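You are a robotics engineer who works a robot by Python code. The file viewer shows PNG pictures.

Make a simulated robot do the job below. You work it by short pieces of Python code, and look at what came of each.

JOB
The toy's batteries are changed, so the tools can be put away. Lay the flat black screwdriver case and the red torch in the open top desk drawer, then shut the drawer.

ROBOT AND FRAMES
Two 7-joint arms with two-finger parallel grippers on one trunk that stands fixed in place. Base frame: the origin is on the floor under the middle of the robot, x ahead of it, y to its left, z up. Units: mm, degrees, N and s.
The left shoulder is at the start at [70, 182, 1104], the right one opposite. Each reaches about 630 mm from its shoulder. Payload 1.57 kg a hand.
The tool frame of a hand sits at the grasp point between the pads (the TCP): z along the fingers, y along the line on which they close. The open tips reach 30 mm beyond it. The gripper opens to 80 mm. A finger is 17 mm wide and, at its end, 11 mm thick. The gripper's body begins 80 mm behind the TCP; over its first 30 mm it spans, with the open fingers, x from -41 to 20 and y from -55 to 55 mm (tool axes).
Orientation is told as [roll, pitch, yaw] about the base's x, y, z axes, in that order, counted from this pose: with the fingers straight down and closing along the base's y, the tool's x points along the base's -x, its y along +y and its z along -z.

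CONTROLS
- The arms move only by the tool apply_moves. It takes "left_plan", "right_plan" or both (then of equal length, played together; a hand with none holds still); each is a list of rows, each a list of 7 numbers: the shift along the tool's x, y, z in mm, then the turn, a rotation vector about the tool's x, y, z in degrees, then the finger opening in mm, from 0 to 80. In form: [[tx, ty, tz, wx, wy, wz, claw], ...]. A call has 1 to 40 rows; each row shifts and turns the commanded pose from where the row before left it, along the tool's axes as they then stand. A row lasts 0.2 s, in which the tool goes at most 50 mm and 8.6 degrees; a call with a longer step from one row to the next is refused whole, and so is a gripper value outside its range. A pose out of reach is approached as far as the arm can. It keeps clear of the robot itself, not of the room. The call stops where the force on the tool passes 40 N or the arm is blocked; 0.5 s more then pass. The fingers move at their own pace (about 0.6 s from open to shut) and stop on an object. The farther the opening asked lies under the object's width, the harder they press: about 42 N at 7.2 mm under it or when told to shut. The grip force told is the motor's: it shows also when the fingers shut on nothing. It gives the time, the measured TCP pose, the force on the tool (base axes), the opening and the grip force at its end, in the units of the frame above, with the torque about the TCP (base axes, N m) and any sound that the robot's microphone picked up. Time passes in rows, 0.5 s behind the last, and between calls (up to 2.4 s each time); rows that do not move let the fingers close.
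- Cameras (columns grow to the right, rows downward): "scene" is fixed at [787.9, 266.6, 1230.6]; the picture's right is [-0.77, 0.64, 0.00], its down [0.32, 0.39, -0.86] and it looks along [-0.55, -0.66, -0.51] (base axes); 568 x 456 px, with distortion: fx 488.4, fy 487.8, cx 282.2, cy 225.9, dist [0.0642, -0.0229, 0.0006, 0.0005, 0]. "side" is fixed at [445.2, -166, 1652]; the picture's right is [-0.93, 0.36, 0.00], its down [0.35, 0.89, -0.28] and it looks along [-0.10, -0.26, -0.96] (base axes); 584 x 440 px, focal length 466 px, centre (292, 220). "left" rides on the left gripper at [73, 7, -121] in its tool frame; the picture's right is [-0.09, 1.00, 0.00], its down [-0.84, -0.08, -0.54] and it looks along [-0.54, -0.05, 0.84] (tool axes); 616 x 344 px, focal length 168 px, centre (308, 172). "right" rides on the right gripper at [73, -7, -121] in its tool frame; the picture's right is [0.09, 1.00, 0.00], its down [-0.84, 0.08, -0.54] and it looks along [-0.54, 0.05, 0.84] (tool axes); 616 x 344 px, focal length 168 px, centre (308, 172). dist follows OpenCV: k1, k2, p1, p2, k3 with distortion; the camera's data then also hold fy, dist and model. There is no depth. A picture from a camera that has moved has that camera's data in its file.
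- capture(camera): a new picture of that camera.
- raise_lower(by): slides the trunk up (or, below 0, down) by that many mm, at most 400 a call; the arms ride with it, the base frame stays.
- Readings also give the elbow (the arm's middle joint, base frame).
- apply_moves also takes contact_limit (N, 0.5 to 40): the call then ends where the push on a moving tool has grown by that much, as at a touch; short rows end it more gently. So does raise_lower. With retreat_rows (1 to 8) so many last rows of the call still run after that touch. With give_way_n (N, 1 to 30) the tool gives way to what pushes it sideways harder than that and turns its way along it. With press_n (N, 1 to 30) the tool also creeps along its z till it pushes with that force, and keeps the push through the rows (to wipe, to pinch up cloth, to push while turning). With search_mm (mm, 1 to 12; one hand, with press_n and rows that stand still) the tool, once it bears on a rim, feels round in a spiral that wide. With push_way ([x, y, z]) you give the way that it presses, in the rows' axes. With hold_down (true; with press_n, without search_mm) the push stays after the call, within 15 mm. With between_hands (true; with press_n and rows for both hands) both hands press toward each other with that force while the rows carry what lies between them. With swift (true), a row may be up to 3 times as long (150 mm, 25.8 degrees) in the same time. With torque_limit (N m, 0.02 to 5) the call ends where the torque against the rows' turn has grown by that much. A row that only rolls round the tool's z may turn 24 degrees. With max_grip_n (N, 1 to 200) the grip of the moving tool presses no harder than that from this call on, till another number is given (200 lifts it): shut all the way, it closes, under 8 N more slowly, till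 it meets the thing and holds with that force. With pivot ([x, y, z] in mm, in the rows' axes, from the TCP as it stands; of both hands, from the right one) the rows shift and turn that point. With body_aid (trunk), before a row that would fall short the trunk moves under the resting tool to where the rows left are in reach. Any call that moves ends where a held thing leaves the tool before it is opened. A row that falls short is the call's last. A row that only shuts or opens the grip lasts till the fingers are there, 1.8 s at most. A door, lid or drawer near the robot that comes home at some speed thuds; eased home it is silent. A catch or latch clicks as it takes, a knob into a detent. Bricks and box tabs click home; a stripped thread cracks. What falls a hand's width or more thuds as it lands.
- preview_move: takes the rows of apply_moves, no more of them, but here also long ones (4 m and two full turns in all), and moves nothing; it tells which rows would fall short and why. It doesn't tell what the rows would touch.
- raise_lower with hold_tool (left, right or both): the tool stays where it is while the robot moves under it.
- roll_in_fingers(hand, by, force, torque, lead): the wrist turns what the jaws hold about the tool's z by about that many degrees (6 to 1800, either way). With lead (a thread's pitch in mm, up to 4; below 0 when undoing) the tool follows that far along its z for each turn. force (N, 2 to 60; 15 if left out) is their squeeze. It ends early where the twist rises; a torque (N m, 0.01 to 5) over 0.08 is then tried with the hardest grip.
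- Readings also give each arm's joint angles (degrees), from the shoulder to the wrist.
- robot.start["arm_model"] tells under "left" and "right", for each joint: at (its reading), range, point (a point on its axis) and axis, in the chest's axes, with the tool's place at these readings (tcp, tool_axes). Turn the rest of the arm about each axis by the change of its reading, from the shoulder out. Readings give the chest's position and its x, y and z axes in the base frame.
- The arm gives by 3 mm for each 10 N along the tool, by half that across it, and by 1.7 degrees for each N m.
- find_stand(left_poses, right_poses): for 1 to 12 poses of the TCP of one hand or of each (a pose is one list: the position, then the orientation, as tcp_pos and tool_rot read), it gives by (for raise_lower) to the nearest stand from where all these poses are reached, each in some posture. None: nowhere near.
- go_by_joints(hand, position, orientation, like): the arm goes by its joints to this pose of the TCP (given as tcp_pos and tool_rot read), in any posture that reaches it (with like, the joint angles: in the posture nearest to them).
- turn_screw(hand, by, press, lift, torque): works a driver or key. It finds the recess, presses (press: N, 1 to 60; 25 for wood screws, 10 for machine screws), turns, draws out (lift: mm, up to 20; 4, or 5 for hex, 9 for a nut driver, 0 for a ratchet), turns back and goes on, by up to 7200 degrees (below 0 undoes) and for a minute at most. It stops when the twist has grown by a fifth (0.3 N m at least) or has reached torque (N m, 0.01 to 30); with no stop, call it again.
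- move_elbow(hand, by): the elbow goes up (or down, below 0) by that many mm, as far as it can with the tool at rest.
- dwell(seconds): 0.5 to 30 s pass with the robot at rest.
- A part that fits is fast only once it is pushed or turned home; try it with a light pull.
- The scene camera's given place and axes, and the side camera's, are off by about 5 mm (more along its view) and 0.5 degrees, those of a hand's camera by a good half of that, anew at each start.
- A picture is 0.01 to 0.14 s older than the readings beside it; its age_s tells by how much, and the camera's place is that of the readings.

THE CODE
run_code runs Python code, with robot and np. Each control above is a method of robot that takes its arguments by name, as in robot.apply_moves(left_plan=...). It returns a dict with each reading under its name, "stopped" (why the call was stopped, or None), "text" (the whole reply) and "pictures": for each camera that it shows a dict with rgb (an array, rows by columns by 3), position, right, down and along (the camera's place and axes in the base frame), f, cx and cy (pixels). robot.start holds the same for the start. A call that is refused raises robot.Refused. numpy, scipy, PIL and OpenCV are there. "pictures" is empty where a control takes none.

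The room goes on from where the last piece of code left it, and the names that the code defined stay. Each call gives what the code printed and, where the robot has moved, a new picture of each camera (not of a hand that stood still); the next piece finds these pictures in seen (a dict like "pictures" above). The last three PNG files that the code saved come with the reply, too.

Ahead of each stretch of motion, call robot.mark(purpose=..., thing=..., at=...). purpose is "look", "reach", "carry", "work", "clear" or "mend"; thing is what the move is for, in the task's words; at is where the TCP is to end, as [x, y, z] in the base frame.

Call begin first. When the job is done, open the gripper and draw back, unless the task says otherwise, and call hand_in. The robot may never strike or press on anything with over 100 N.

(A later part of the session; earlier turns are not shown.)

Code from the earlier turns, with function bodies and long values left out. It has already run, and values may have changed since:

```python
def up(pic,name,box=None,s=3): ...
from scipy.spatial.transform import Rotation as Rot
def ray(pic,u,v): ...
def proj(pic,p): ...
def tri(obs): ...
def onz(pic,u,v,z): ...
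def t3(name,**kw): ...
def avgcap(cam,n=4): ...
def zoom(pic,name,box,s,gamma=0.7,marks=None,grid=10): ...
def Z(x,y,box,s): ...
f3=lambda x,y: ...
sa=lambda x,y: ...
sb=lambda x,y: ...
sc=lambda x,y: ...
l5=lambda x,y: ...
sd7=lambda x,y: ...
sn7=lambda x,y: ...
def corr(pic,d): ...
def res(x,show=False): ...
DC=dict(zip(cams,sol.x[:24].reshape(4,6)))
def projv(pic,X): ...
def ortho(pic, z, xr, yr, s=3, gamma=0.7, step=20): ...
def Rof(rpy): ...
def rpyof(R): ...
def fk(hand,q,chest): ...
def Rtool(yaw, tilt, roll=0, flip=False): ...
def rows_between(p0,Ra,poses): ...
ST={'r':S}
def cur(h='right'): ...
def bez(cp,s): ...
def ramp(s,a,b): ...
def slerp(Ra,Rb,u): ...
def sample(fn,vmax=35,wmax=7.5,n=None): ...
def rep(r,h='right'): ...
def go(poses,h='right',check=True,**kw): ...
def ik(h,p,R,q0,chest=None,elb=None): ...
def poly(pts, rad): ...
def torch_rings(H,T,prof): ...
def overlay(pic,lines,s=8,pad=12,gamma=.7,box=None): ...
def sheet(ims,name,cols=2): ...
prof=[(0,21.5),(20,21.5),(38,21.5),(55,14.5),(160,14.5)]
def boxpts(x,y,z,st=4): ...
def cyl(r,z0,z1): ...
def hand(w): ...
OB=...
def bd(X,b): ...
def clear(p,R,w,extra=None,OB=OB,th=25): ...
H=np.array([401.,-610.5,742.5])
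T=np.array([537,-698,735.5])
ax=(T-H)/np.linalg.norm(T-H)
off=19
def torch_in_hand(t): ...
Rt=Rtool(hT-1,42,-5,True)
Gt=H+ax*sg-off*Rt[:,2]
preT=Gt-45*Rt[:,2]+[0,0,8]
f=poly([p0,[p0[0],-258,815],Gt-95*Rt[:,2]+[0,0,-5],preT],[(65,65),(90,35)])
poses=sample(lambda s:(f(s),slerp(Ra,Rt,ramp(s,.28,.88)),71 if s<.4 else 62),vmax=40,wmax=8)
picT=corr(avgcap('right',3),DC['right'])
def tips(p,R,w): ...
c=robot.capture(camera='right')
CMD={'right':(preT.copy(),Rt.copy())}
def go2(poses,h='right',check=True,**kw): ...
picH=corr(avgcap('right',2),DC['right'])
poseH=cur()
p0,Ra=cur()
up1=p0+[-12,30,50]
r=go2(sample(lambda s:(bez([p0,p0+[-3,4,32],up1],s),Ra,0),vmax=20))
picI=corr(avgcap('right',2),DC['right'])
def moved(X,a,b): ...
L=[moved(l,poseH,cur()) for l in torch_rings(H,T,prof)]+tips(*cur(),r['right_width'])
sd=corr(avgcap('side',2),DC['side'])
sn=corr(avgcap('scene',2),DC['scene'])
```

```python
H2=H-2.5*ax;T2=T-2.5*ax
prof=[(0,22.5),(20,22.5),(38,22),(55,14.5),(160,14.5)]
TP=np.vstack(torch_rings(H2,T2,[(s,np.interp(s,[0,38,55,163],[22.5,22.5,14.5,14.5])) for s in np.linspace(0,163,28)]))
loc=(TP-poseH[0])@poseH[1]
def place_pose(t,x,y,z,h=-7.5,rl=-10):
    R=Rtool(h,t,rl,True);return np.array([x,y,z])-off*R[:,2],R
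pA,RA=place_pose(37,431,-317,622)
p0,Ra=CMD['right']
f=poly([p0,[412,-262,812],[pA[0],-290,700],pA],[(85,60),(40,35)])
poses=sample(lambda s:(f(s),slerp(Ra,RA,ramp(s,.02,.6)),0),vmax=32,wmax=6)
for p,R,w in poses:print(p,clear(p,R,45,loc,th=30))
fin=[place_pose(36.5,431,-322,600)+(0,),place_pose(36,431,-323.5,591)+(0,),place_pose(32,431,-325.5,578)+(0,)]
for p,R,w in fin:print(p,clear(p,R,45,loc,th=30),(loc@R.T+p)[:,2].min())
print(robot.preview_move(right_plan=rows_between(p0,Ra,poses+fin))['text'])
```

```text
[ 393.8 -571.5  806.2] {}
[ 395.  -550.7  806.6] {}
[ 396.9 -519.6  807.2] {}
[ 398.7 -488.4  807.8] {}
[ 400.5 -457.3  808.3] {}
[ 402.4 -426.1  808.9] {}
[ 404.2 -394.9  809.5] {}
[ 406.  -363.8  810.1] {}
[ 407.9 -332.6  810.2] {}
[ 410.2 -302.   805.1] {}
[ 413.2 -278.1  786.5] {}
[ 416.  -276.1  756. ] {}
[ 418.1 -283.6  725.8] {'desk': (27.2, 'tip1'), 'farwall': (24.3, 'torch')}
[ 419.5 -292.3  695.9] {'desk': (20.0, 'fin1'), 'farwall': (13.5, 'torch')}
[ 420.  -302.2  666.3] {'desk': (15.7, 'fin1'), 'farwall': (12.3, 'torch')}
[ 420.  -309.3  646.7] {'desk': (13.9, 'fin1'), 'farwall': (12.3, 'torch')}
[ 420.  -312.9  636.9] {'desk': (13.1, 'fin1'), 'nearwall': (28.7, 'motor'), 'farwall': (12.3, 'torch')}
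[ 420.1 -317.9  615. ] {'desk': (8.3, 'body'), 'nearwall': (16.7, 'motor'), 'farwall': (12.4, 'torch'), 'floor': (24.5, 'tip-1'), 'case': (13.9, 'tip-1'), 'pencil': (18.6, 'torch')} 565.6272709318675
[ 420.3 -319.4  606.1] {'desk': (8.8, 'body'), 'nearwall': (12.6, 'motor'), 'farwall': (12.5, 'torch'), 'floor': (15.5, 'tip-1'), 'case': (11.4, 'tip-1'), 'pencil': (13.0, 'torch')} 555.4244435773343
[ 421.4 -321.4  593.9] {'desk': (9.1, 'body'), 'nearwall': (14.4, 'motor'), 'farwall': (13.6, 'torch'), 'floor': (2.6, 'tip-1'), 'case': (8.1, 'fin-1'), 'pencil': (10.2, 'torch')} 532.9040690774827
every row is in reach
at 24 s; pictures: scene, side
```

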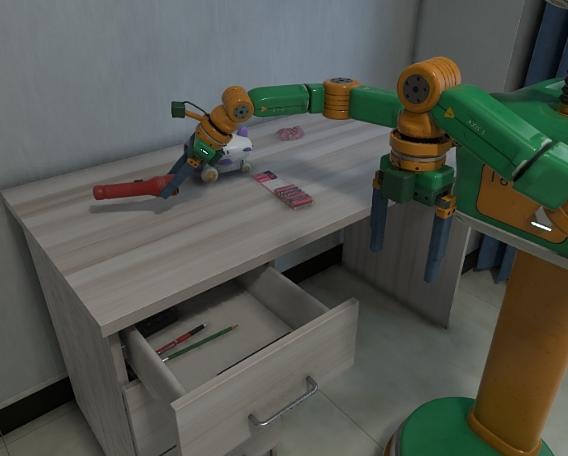

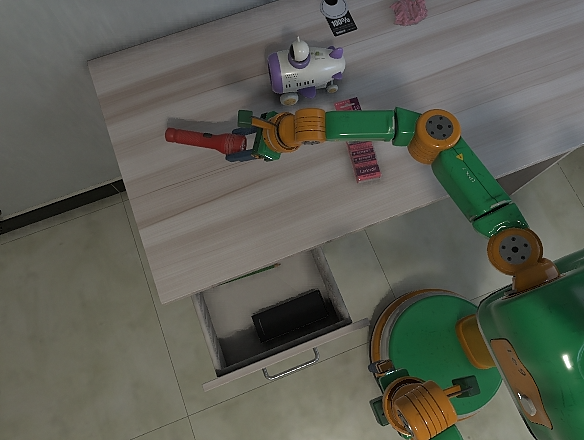

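```python
pA,RA=place_pose(37,429,-315,620)
f=poly([p0,[410,-262,812],[pA[0]-2,-289,700],pA],[(85,60),(40,35)])
poses=sample(lambda s:(f(s),slerp(Ra,RA,ramp(s,.02,.6)),0),vmax=32,wmax=6)
robot.mark(purpose='carry',thing='red torch',at=[421,-321,594])
r=go2(poses)
picJ=corr(avgcap('right',3),DC['right'])
sd=corr(avgcap('side',3),DC['side']);sn=corr(avgcap('scene',3),DC['scene']);lf=corr(avgcap('left',3),DC['left'])
L=[moved(l,poseH,cur()) for l in torch_rings(H2,T2,prof)]+tips(*cur(),r['right_width'])
E=[np.linspace(a,b,30) for a,b in (([587,-400,556],[587,-194,556]),([587,-400,662],[587,-194,662]),([400,-350,697],[600,-350,697]),([400,-350,721],[600,-350,721]),([330,-281.5,571],[500,-281.5,571]),([391,-372,559],[560,-381,559]))]
overlay(picJ,L+E,s=3,box=(0,0,616,344),gamma=.55).save('a.png')
overlay(sd,L+E,s=6,box=(170,210,400,390)).save('b.png');overlay(sn,L+E,s=6,box=(110,180,370,400)).save('c.png')
```

```text
preview: every row is in reach
stopped: None | clock 28.4
  tcp_pos [422.2, -311.9, 633.8]
  tool_rot [12.8, 36.1, 179.9]
  ft_force [-0.3, 0.5, -1.6]
  wrist_torque [0.01, 0.11, 0.01]
  width 43.2
  grip_force 40.9
  joint angles [47.2, 66.1, -80.5, 105.1, -157.9, 55.6, 68.6]
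  elbow [150.3, -372.5, 889.2]
  chest [2.1, -2.4, 961.1] [("right joints allow a turn about the tool's z of", [140.0, -270.0])]
  planned [ 418.  -310.9  634.9]
at 28 s; pictures: scene, right, side, a.png, b.png, c.png
```

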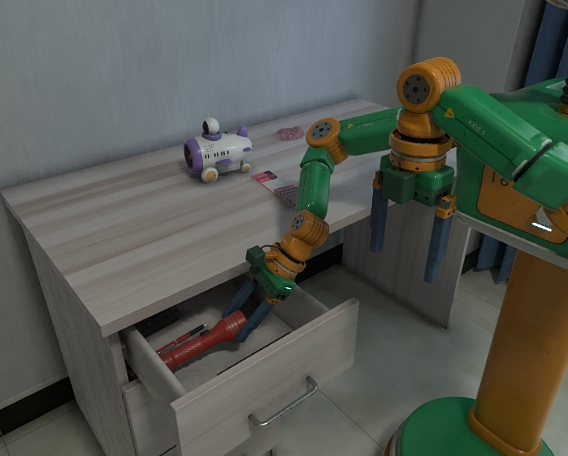

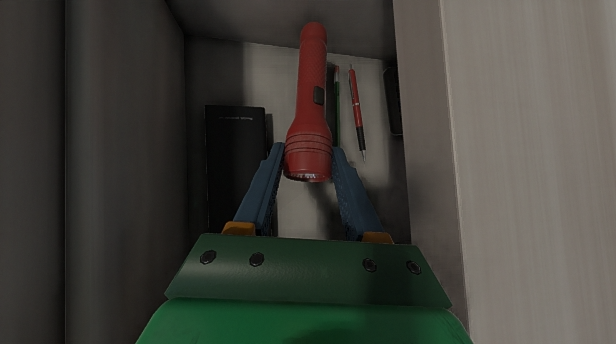

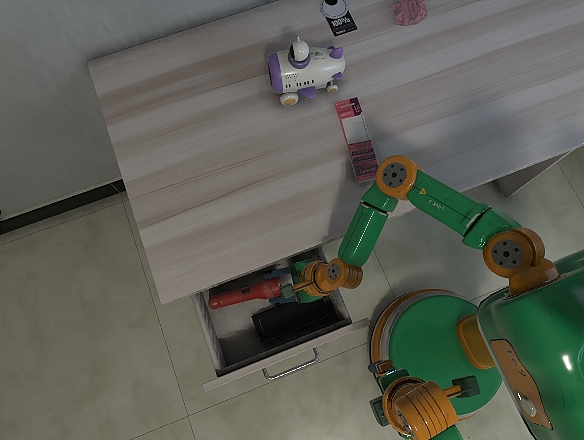

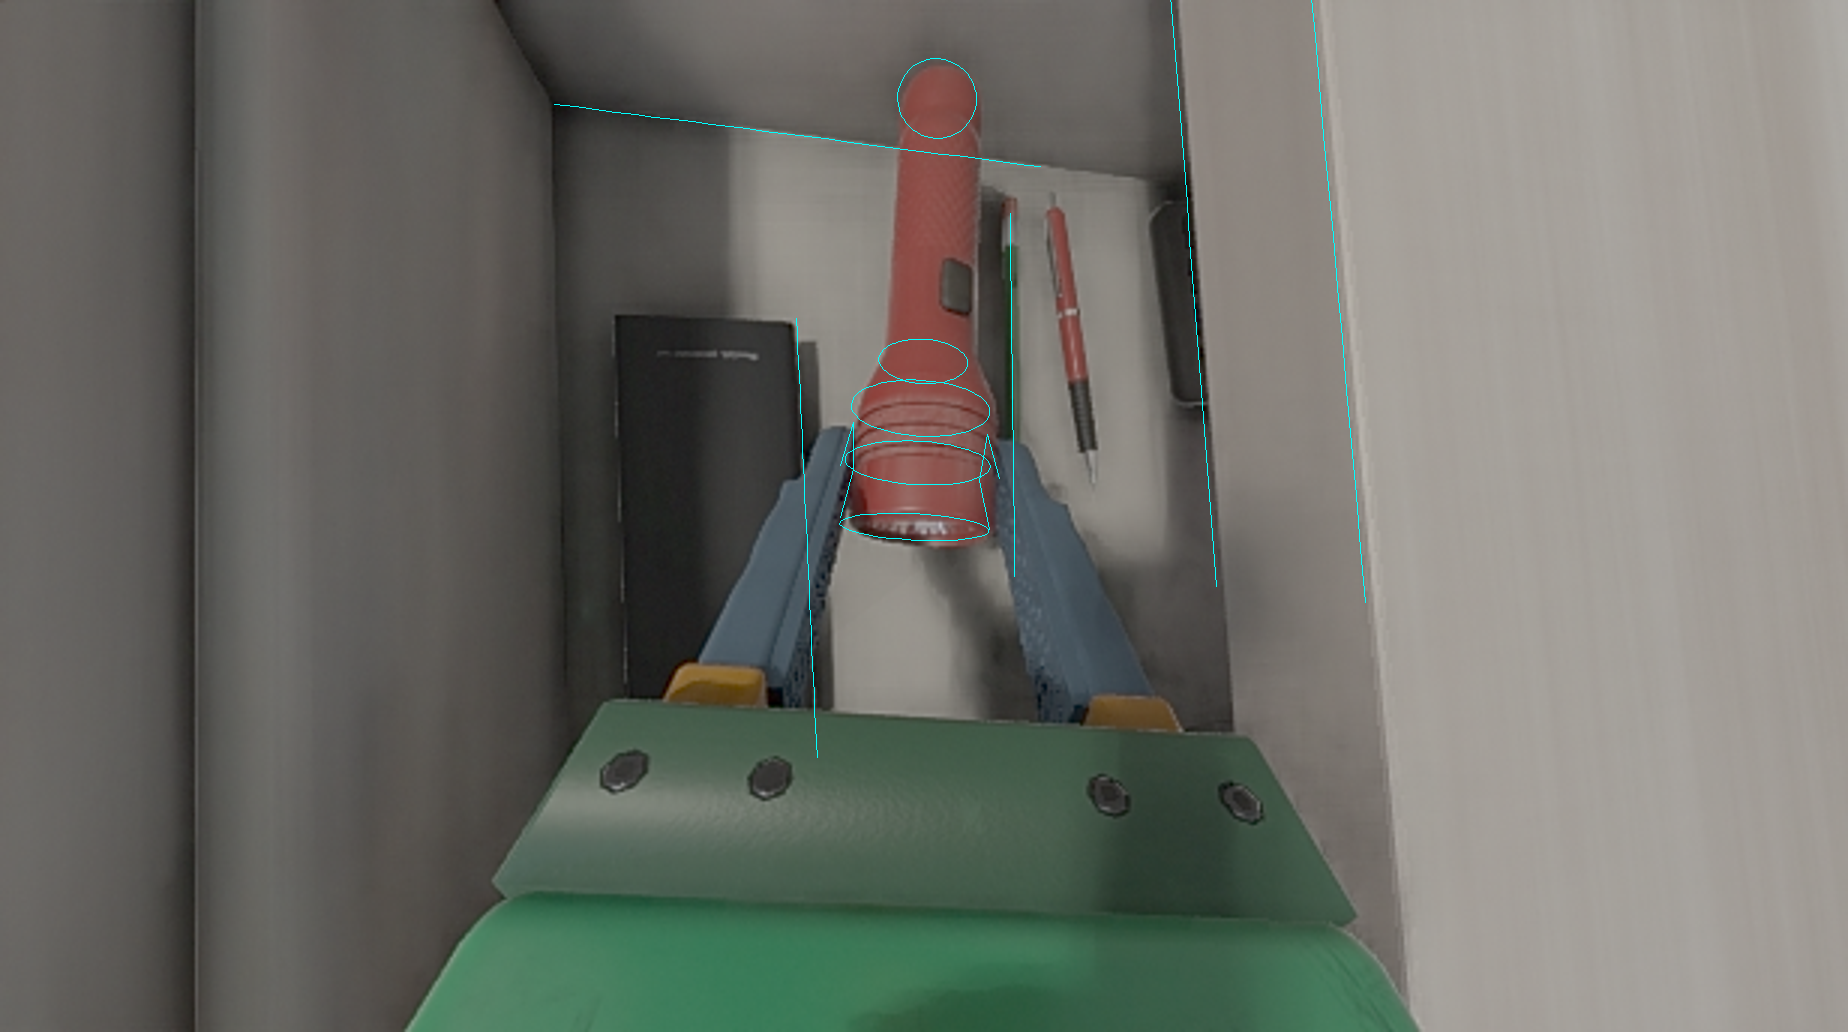

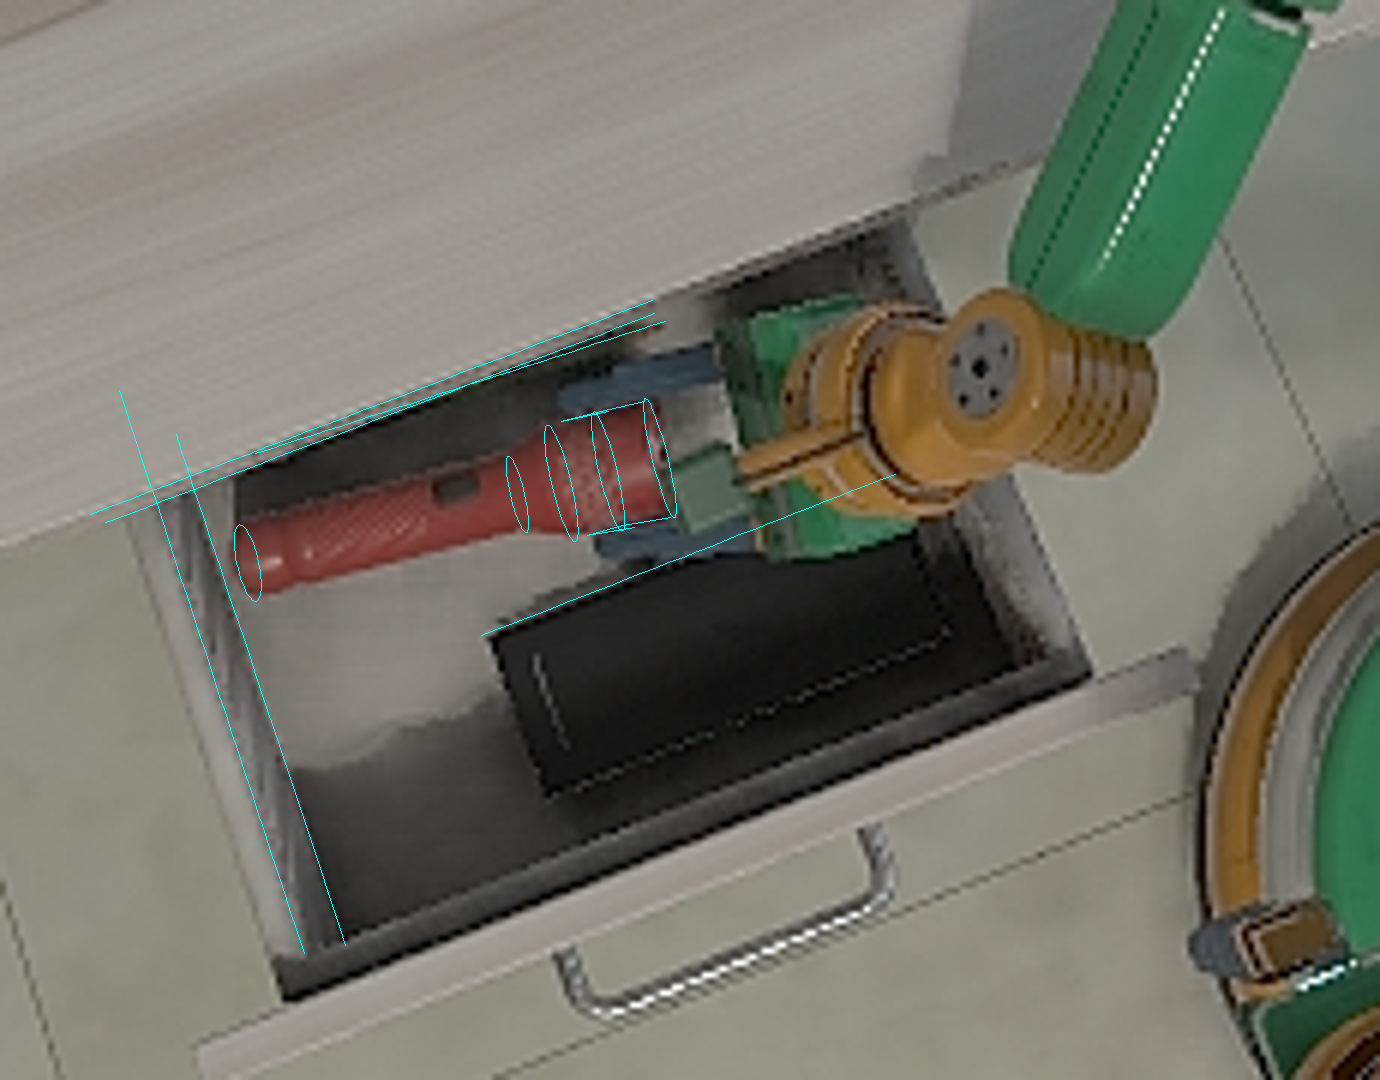

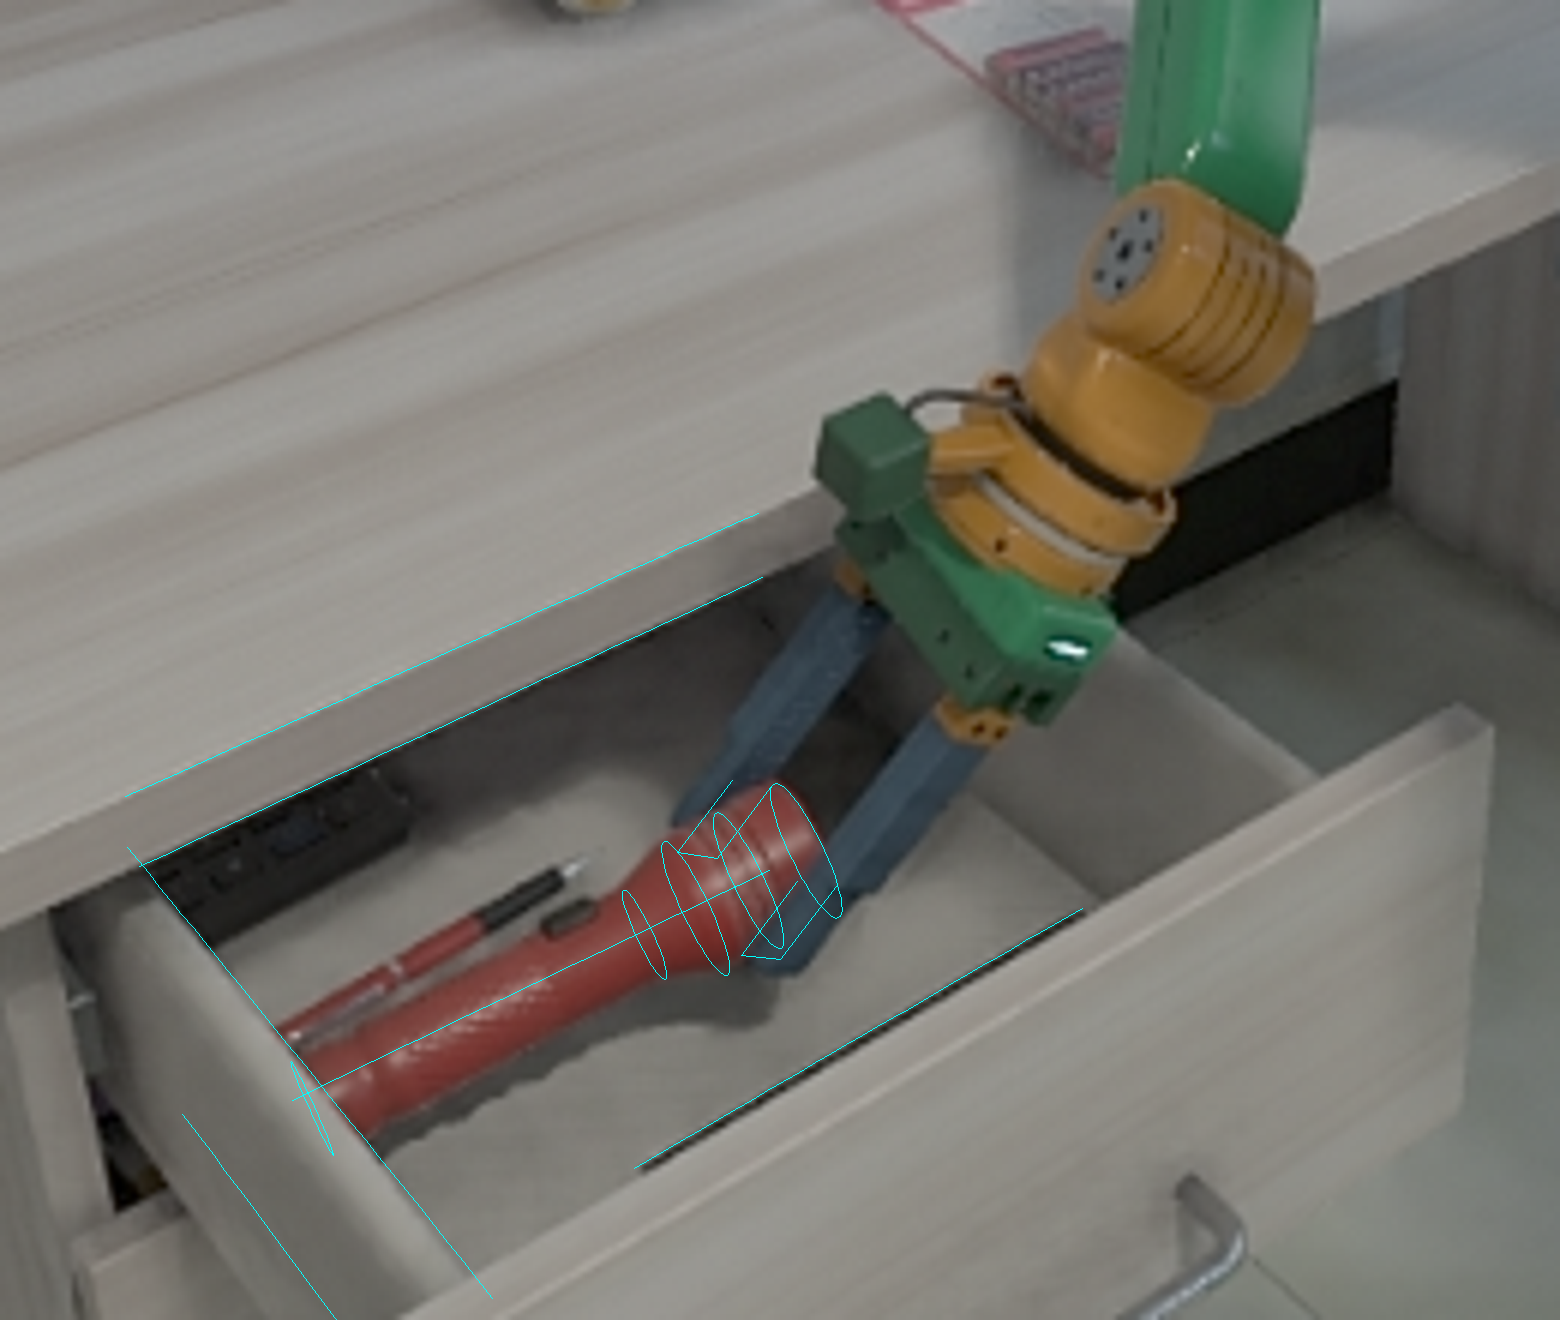

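```python
robot.mark(purpose='carry',thing='red torch',at=[421,-321,594])
poses=[place_pose(*(np.array([37,429,-315,620])*(1-u)+u*np.array([35.5,429,-323,590])))+(0,) for u in np.linspace(0,1,8)[1:]]
r=go2(poses,contact_limit=4)
p,R=cur();print('G',p+off*R[:,2],'tail low',(loc@R.T+p)[:,2].min(),clear(p,R,45,loc))
assert (loc@R.T+p)[:,2].min()<560
g0=CMD['right'][0]+off*CMD['right'][1][:,2]
poses=[place_pose(*(np.r_[35.5,g0]*(1-u)+u*np.array([32.5,g0[0]-1,g0[1]-1.5,577.5])))+(0,) for u in (.25,.5,.7,.87,1)]
r=go2(poses,contact_limit=7,max_grip_n=18)
p,R=cur();print('G',p+off*R[:,2],clear(p,R,51))
picJ=corr(avgcap('right',3),DC['right'])
sd=corr(avgcap('side',3),DC['side']);sn=corr(avgcap('scene',3),DC['scene']);lf=corr(avgcap('left',3),DC['left'])
g=p+off*R[:,2];a2=np.array([np.cos(np.radians(-7)),np.sin(np.radians(-7)),0])
H3=g-19.5*a2;H3[2]=578.5;T3=H3+162*a2;T3[2]=570.5
L=torch_rings(H3,T3,prof)+tips(p,R,r['right_width'])
overlay(picJ,L,s=6,gamma=.55,pad=40).save('a.png');overlay(sn,L,s=8,pad=30).save('b.png')
```

```text
preview: every row is in reach
stopped: None | clock 30.4
  tcp_pos [420.2, -319.9, 604.8]
  tool_rot [12.5, 35.6, 179.6]
  ft_force [0.9, 1.0, 1.3]
  wrist_torque [0.0, -0.25, 0.07]
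  width 42.8
  grip_force 40.8
  joint angles [46.3, 63.2, -84.5, 97.5, -160.7, 49.7, 71.5]
  elbow [157.3, -368.1, 881.0]
  chest [3.2, -1.6, 960.9] [("right joints allow a turn about the tool's z of", [140.0, -280.0])]
  planned [ 418.4 -318.9  605.2]
G [ 431.  -324.1  589.7] tail low 554.7500092200521 {'desk': (9.0, 'body'), 'nearwall': (11.3, 'motor'), 'farwall': (12.5, 'torch'), 'floor': (14.1, 'tip-1'), 'case': (11.6, 'tip-1'), 'pencil': (11.7, 'torch')}
preview: every row is in reach
stopped: None | clock 31.9
  tcp_pos [420.2, -320.5, 592.3]
  tool_rot [12.2, 32.8, 178.8]
  ft_force [0.0, -0.3, 3.1]
  wrist_torque [-0.02, -0.22, 0.0]
  width 43.4
  grip_force 18.2
  joint angles [47.1, 60.7, -84.9, 93.0, -156.1, 49.2, 67.9]
  elbow [162.5, -361.2, 878.6]
  chest [1.6, -1.9, 961.5] [("right joints allow a turn about the tool's z of", [150.0, -270.0])]
  planned [ 418.2 -320.4  593.3]
G [ 430.2 -324.7  576.7] {'desk': (11.2, 'body'), 'nearwall': (9.9, 'motor'), 'floor': (0.6, 'tip-1'), 'case': (4.6, 'fin-1'), 'pencil': (9.1, 'tip1')}
at 32 s; pictures: scene, right, side, a.png, b.png
```

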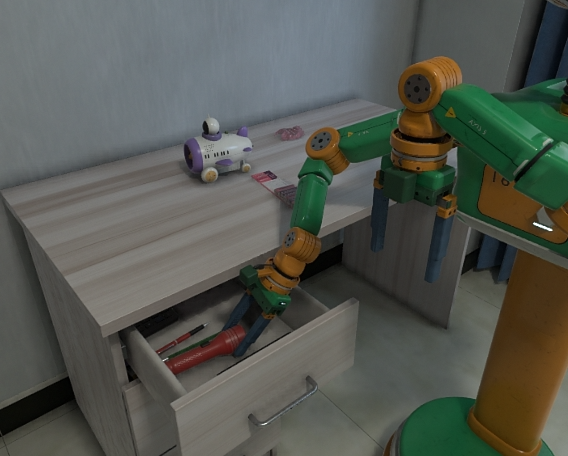

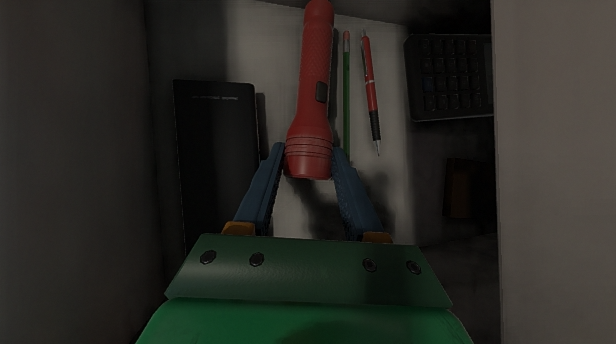

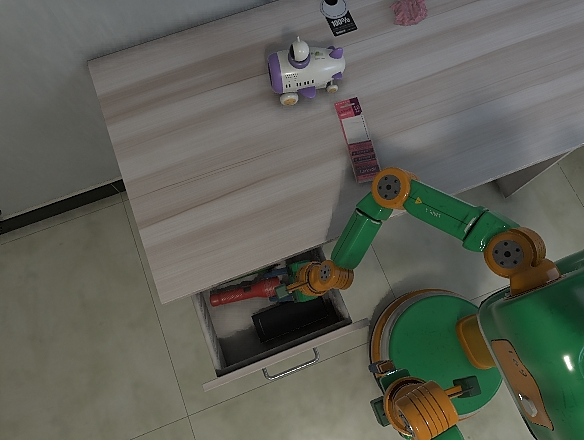

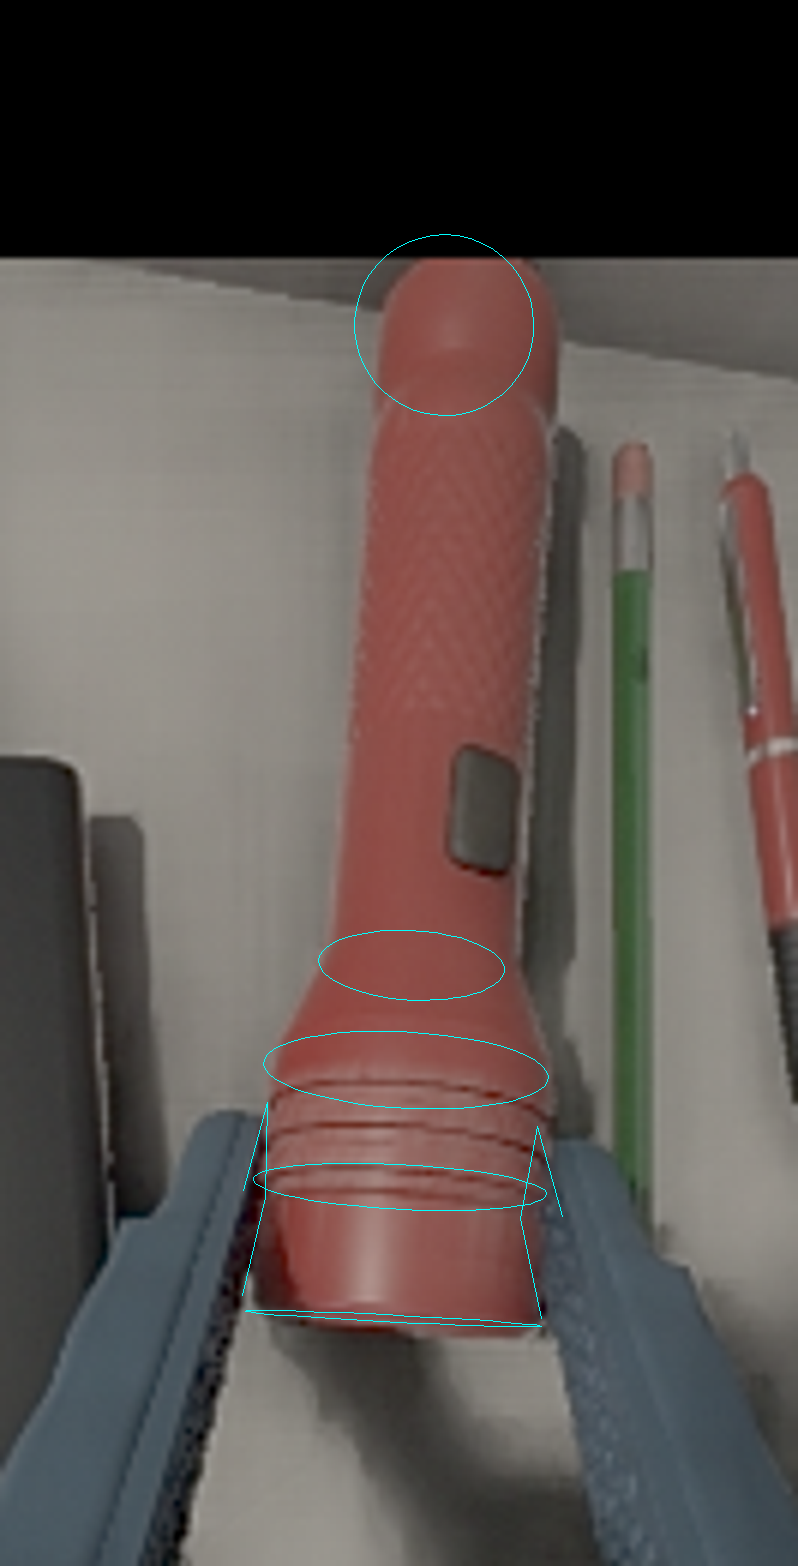

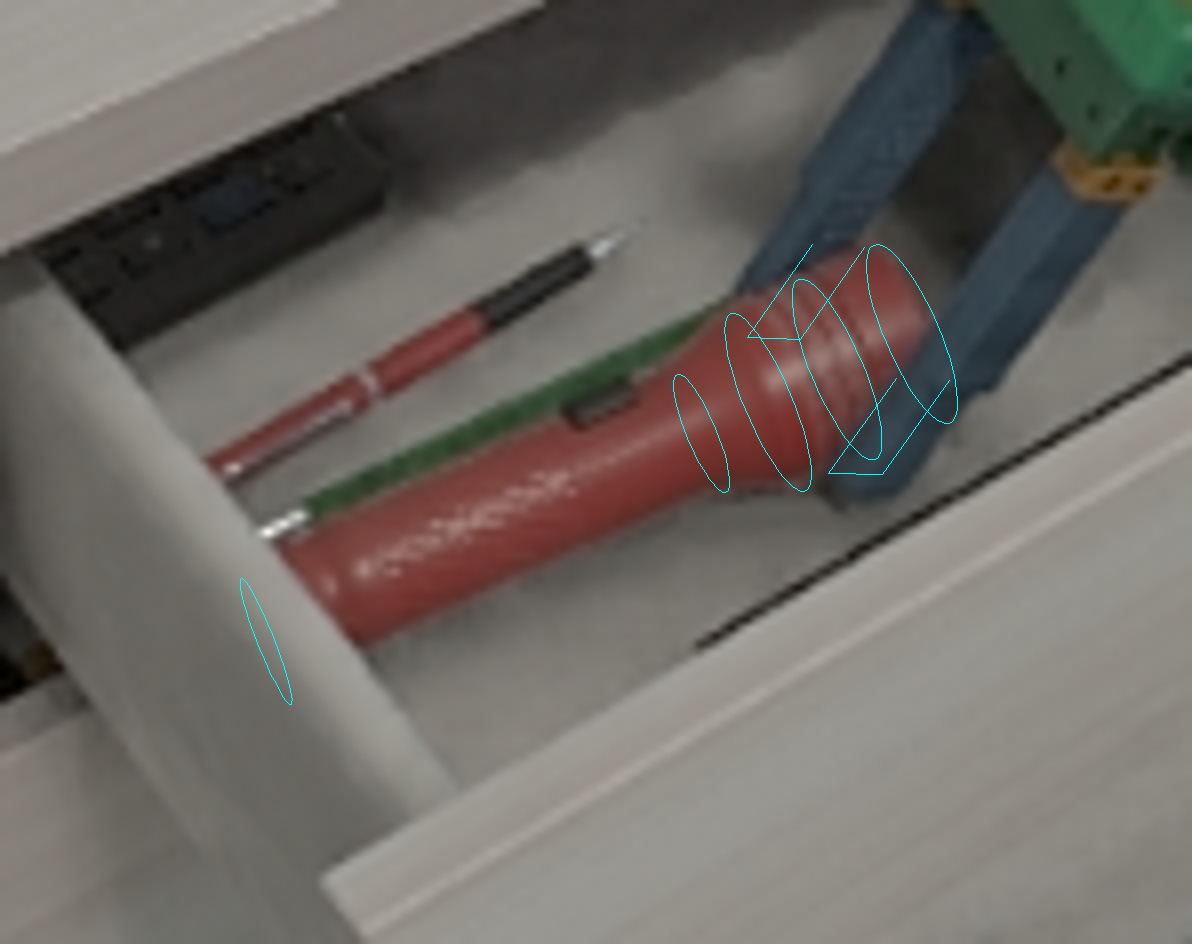

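```python
def OBs(d):
    o={k:(v if k=='desk' else (v[0],(v[1][0]-d,v[1][1]-d),v[2])) for k,v in OB.items()}
    o['handle']=((386,515),(-164-d,-132-d),(582,593));return o
def push_pose(h,t,yface,x=450,z=628):
    R=Rtool(h,t,0,True);X=np.vstack([hand(0)[k] for k in ('tip1','tip-1')])@R.T
    m=X[X[:,1]<X[:,1].min()+.1].mean(0)
    return np.array([x,yface,z])-m,R
for h,t in ((-90,45),(-75,45),(-60,50),(-60,55),(-90,30),(-75,30)):
    p,R=push_pose(h,t,-382);print(h,t,'end',clear(p,R,0,OB=OBs(218),th=40))
    for y in (-150,-382):
        p,R=push_pose(h,t,y)
        for e in (850,900):print('    ',y,*ik('right',p,R,np.array([60,20,-80,70,-140,80,110.]),elb=e))
pl,Rl=cur('left')
for tg,yaw in (([375,135,860],25),([360,150,850],35)):
    Rl2=Rot.from_euler('z',yaw,degrees=True).as_matrix()@Rl
    print(robot.preview_move(left_plan=rows_between(pl,Rl,sample(lambda s:(bez([pl,tg],s),slerp(Rl,Rl2,s),80),n=10)))['text'])
    print(ik('left',np.array(tg,float),Rl2,np.array(ST['r']['left_joint angles'])))
```

```text
-90 45 end {'desk': (24.7, 'fin-1'), 'frontwall': (15.0, 'tip-1'), 'panel': (0.0, 'tip-1'), 'handle': (23.0, 'tip-1')}
     -150 [  64.7  -20.7  -79.4   12.3 -150.8   91.8  128.1] 17.4 [248.9 -84.  881.3] [414.6   6.4 807.3]
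     -150 [  64.9  -20.7  -80.8   12.2 -149.4   91.6  128.2] 17.4 [248.9 -83.8 881.4] [414.7   6.4 807.4]
     -382 [  59.5   16.   -62.7   29.5 -164.    85.5  109.5] 0.0 [ 260.2 -222.9  861. ] [ 450.  -206.2  791.6]
     -382 [  77.8   11.2 -147.    29.4  -87.    69.2  121.3] 0.0 [ 277.1 -212.3  897.3] [ 450.  -206.2  791.7]
-75 45 end {'desk': (22.7, 'fin1'), 'frontwall': (15.0, 'tip1'), 'panel': (0.0, 'tip1'), 'handle': (23.0, 'tip-1')}
     -150 [  62.2  -22.   -77.    12.5 -160.1   87.9  119.1] 5.6 [243.7 -79.6 875.4] [404.3  15.5 796.3]
     -150 [  62.2  -22.3  -75.7   12.  -161.3   87.7  118.9] 5.6 [243.4 -78.8 875.9] [404.4  15.5 796.4]
     -382 [  53.3   31.   -67.7   59.9 -161.8   87.9  107.6] 0.0 [ 233.  -276.6  850.1] [ 415.2 -209.3  791.6]
     -382 [  74.3   31.1 -112.1   59.9 -131.2   77.1  123.8] 0.0 [ 257.4 -276.6  899.8] [ 415.2 -209.4  791.6]
-60 50 end {'desk': (19.1, 'body'), 'frontwall': (15.0, 'tip1'), 'panel': (0.0, 'tip1'), 'handle': (22.0, 'tip-1')}
     -150 [  58.8   -7.4  -92.1   47.2 -157.5   98.4  123.5] 0.0 [ 251.8 -131.5  850. ] [364.9  19.5 775.7]
     -150 [  77.2  -16.  -138.3   47.1 -108.    82.5  138.1] 0.0 [ 266.4 -107.3  899.6] [364.9  19.5 775.7]
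     -382 [  52.6   43.   -81.6   80.1 -164.    83.4  112.5] 0.0 [ 210.2 -314.5  858. ] [ 364.9 -212.5  775.7]
     -382 [  72.8   40.9 -114.5   80.1 -148.2   76.8  127.7] 0.0 [ 237.1 -309.2  899.9] [ 364.9 -212.5  775.7]
-60 55 end {'desk': (24.8, 'body'), 'frontwall': (15.0, 'tip1'), 'panel': (0.0, 'tip1'), 'handle': (21.1, 'tip-1')}
     -150 [  58.6  -13.2 -100.1   37.7 -155.1   95.9  126.1] 0.0 [ 244.6 -110.4  850. ] [358.8  30.  758.6]
     -150 [  72.7  -22.1 -147.    37.8 -104.4   82.5  137.3] 0.1 [252.7 -88.4 884.7] [358.7  29.9 758.8]
     -382 [  57.7   40.6  -94.5   78.3 -164.    84.1  121.6] 0.0 [ 220.8 -306.9  863.7] [ 358.9 -201.9  758.6]
     -382 [  74.7   36.  -123.5   78.4 -148.6   78.   135.6] 0.0 [ 246.9 -295.   899.8] [ 358.8 -202.   758.6]
-90 30 end {'desk': (5.4, 'fin-1'), 'frontwall': (15.0, 'tip-1'), 'panel': (0.0, 'tip-1'), 'handle': (26.5, 'tip-1')}
     -150 [  67.2  -16.4  -55.4   13.2 -160.7   90.4  120.3] 4.1 [ 262.7 -102.5  894. ] [441.  -26.6 834.1]
     -150 [  69.3  -16.   -73.3   12.2 -142.3   88.9  121.9] 4.1 [ 262.6 -101.   895.3] [441.  -26.6 834.2]
     -382 [  56.1   23.9  -41.1   41.4 -164.    89.3   96.5] 0.0 [ 249.4 -256.9  860.8] [ 450.  -254.6  831.6]
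     -382 [  72.5   30.   -94.    41.3 -120.5   78.7  110.1] 0.0 [ 259.9 -271.6  899.8] [ 450.1 -254.6  831.6]
-75 30 end {'desk': (3.7, 'fin1'), 'frontwall': (15.0, 'tip1'), 'panel': (0.0, 'tip1'), 'handle': (26.5, 'tip-1')}
     -150 [  59.7   -7.7  -57.1   37.2 -164.    97.   112.1] 0.0 [ 260.2 -133.9  864. ] [427.6 -24.1 831.6]
     -150 [  74.9   -5.3 -104.6   37.  -114.8   86.2  124.5] 0.0 [ 275.8 -139.8  899.7] [427.7 -24.1 831.6]
     -382 [  50.3   32.3  -44.9   58.5 -158.3   88.    89.2] 0.0 [ 227.9 -285.1  850.2] [ 427.7 -256.   831.6]
     -382 [  70.6   39.1  -91.    58.5 -127.    76.2  104.5] 0.0 [ 242.4 -301.9  899.9] [ 427.7 -256.   831.6]
every row is in reach
(array([  94. ,   32.1,  -67.2,   90.4,   93.9, -115. ,   84.7]), np.float64(0.0), array([264.4, 281.1, 983.7]), array([ 375.1,  134.7, 1070. ]))
every row is in reach
(array([  90.9,   37.7,  -65.2,   98.3,   94.7, -115. ,   96.7]), np.float64(0.0), array([254.7, 299.8, 973.4]), array([ 360.1,  149.7, 1060. ]))
at 32 s; pictures: scene, side
```

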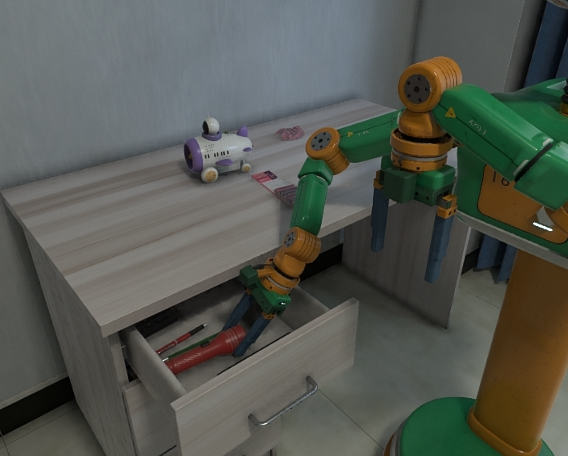

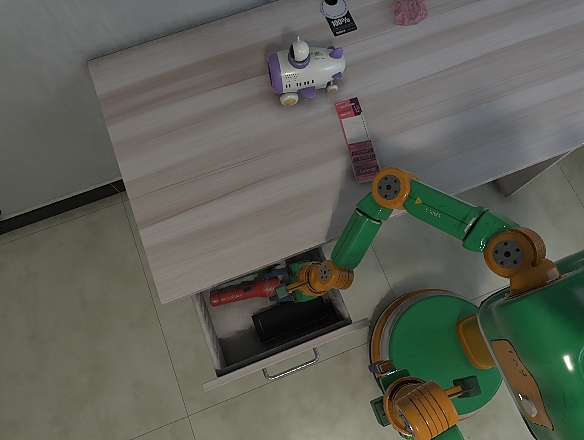

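```python
def pp(y): 
    u=ramp(-y,165,335);return push_pose(-62-10*u,30+15*u,y,x=438,z=630)
def plan_out():
    p0,Ra=CMD['right'];pS,RS=pp(-150)
    a=p0-35*Ra[:,2]+[4,0,8]
    f=poly([p0,a,[405,-272,765],[420,-120,765],pS],[(15,25),(45,55),(50,45)])
    poses=sample(lambda s:(f(s),slerp(Ra,RS,ramp(s,.3,.9)),53 if s<.25 else 0),vmax=30,wmax=7)
    n=len(poses);pl,Rl=cur('left');tg=np.array([375,135,865.]);Rl2=Rot.from_euler('z',22,degrees=True).as_matrix()@Rl
    lp=sample(lambda s:(bez([pl,tg],s),slerp(Rl,Rl2,s),80),n=10);lp+=[lp[-1]]*(n-10)
    return poses,lp
poses,lp=plan_out()
for (p,R,w),l in zip(poses,lp):print(p,p-210*R[:,2],l[0],clear(p,R,53 if p[1]<-200 else 0,OB=OBs(0),th=22))
push=sample(lambda s:pp(-150-s*215)+(0,),vmax=15)
for p,R,w in push[::2]+[pp(-385)+(0,)]:
    X=np.vstack([hand(0)[k] for k in ('tip1','tip-1')])@R.T+p
    print(p,clear(p,R,0,OB=OBs(max(0,-164-X[:,1].min())),th=30))
al=poses+push+[pp(-390)+(0,)]
print(len(al))
al=poses+push[1::2]+[pp(-390)+(0,)]
print(robot.preview_move(right_plan=rows_between(*CMD['right'],al),left_plan=rows_between(*cur('left'),lp+[lp[-1]]*(len(al)-len(lp))))['text'])
```

```text
[ 414.8 -318.6  602.4] [ 306.9 -273.3  776.8] [326.7 -45.1 880.3] {'desk': (9.7, 'body'), 'nearwall': (12.3, 'motor'), 'floor': (10.5, 'tip-1'), 'case': (5.5, 'tip-1'), 'pencil': (18.1, 'tip1')}
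[ 408.1 -314.8  620.7] [ 300.2 -269.6  795.1] [330.9 -29.4 879. ] {'desk': (10.7, 'fin1'), 'nearwall': (16.2, 'motor'), 'case': (14.1, 'tip-1')}
[ 404.4 -307.1  649.1] [ 296.6 -261.9  823.6] [337.2  -5.9 877. ] {'desk': (11.0, 'fin1')}
[ 404.5 -298.5  677.6] [ 296.7 -253.3  852.1] [343.5  17.6 875. ] {'desk': (12.2, 'fin1')}
[ 404.7 -289.9  706.1] [ 296.8 -244.7  880.5] [349.8  41.1 873. ] {'desk': (17.6, 'tip1')}
[ 405.  -280.   734.2] [ 300.4 -228.1  908.7] [356.1  64.5 871. ] {}
[ 406.4 -259.7  755.3] [ 306.9 -199.8  930.3] [362.4  88.  869. ] {}
[ 409.  -231.6  764.2] [ 315.3 -164.4  939.6] [368.7 111.5 867. ] {}
[ 411.9 -202.   765. ] [ 324.8 -128.2  941.2] [372.9 127.2 865.7] {}
[ 414.8 -172.4  765. ] [335.  -92.8 942.2] [375. 135. 865.] {}
[ 418.4 -143.4  760.5] [346.5 -58.9 938.8] [375. 135. 865.] {}
[ 423.5 -124.1  739.7] [360.1 -35.7 919.3] [375. 135. 865.] {}
[ 428.3 -122.4  710.5] [373.6 -31.  891.5] [375. 135. 865.] {'panel': (16.5, 'tip1')}
[ 432.7 -123.8  681.1] [383.5 -31.1 863. ] [375. 135. 865.] {'panel': (15.3, 'tip1')}
[ 435.7 -124.7  661.5] [386.4 -31.9 843.4] [375. 135. 865.] {'panel': (14.4, 'tip1')}
[ 437.2 -125.1  651.7] [387.9 -32.4 833.6] [375. 135. 865.] {'panel': (14.0, 'tip1')}
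[ 437.2 -129.8  651.7] {'frontwall': (24.3, 'tip1'), 'panel': (9.3, 'tip1'), 'handle': (28.5, 'tip-1')}
[ 437.4 -153.2  651.3] {'frontwall': (15.0, 'tip1'), 'panel': (0.0, 'tip1'), 'handle': (28.2, 'tip-1')}
[ 437.7 -181.3  650.2] {'frontwall': (15.0, 'tip1'), 'panel': (0.0, 'tip1'), 'handle': (27.6, 'tip-1')}
[ 438.1 -209.3  649.1] {'frontwall': (15.0, 'tip1'), 'panel': (0.0, 'tip1'), 'handle': (26.9, 'tip-1')}
[ 438.6 -237.4  648. ] {'frontwall': (15.0, 'tip1'), 'panel': (0.0, 'tip1'), 'handle': (26.3, 'tip-1')}
[ 439.2 -265.5  646.9] {'frontwall': (15.0, 'tip1'), 'panel': (0.0, 'tip1'), 'handle': (25.8, 'tip-1')}
[ 439.8 -293.6  645.7] {'frontwall': (15.0, 'tip1'), 'panel': (0.0, 'tip1'), 'handle': (25.2, 'tip-1')}
[ 440.  -321.7  645.2] {'frontwall': (15.0, 'tip1'), 'panel': (0.0, 'tip1'), 'handle': (25.0, 'tip-1')}
[ 440.  -335.7  645.2] {'frontwall': (15.0, 'tip1'), 'panel': (0.0, 'tip1'), 'handle': (25.0, 'tip-1')}
[ 440.  -355.7  645.2] {'desk': (18.5, 'fin1'), 'frontwall': (15.0, 'tip1'), 'panel': (0.0, 'tip1'), 'handle': (25.0, 'tip-1')}
34
every row is in reach
at 32 s; pictures: scene, side
```

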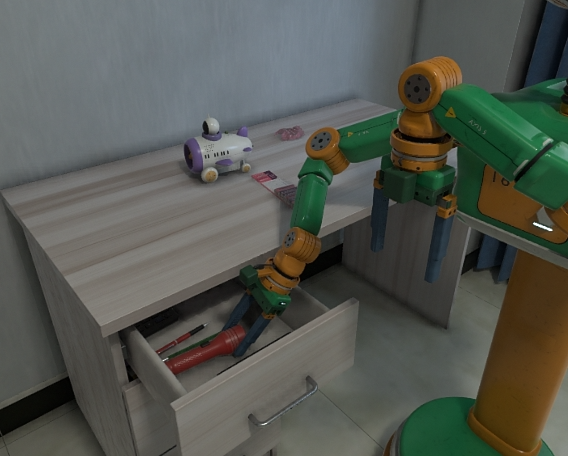

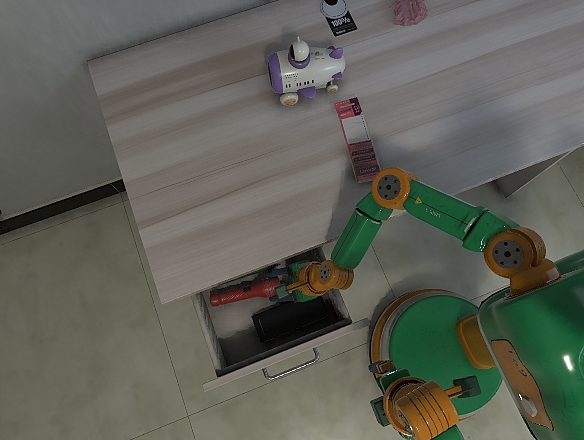

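```python
robot.mark(purpose='clear',thing='red torch',at=cur()[0].tolist())
rep(robot.apply_moves(right_plan=[[0,0,0,0,0,0,53]]))
assert ST['r']['right_width']>50
poses,lp=plan_out()
robot.mark(purpose='reach',thing='top desk drawer',at=poses[-1][0].tolist())
r=robot.apply_moves(right_plan=rows_between(*CMD['right'],poses),left_plan=rows_between(*cur('left'),lp));rep(r);print(r['left_tcp_pos'],r['left_ft_force'],poses[-1][0])
CMD['right']=poses[-1][:2] if r['stopped'] is None else cur()
sd=corr(avgcap('side',3),DC['side']);sn=corr(avgcap('scene',3),DC['scene'])
ortho(sd,571,(260,640),(-420,-100),gamma=.5).save('a.png');zoom(sn,'b.png',(90,200,450,456),4)
```

```text
stopped: None | clock 33.4
  tcp_pos [420.0, -320.7, 592.6]
  tool_rot [12.4, 32.9, 179.0]
  ft_force [0.0, 0.4, 0.3]
  wrist_torque [-0.02, 0.01, -0.03]
  width 53.5
  grip_force 0.0
  joint angles [46.9, 60.9, -84.8, 93.7, -156.8, 49.7, 68.4]
  elbow [161.6, -361.0, 878.6]
  chest [3.8, -1.8, 960.6] [('left_mean force', [-0.48, -0.08, 0.57]), ('right_mean force', [0.18, 0.04, -0.18]), ("right joints allow a turn about the tool's z of", [150.0, -270.0])]
stopped: None | clock 37.6
  tcp_pos [439.5, -124.4, 649.6]
  tool_rot [0.1, 30.5, 118.1]
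  ft_force [-0.9, -0.1, -0.3]
  wrist_torque [-0.02, -0.02, 0.02]
  width 0.2
  grip_force 21.1
  joint angles [72.6, 8.5, -98.0, 67.8, -127.2, 92.0, 127.4]
  elbow [279.1, -194.2, 891.3]
  chest [3.3, -0.1, 961.8] [("left joints allow a turn about the tool's z of", [250.0, -90.0]), ("right joints allow a turn about the tool's z of", [60.0, -300.0])]
[372.6, 136.0, 861.8] [0.1, 1.1, 0.0] [ 437.2 -125.1  651.7]
at 38 s; pictures: scene, right, left, side, a.png, b.png
```

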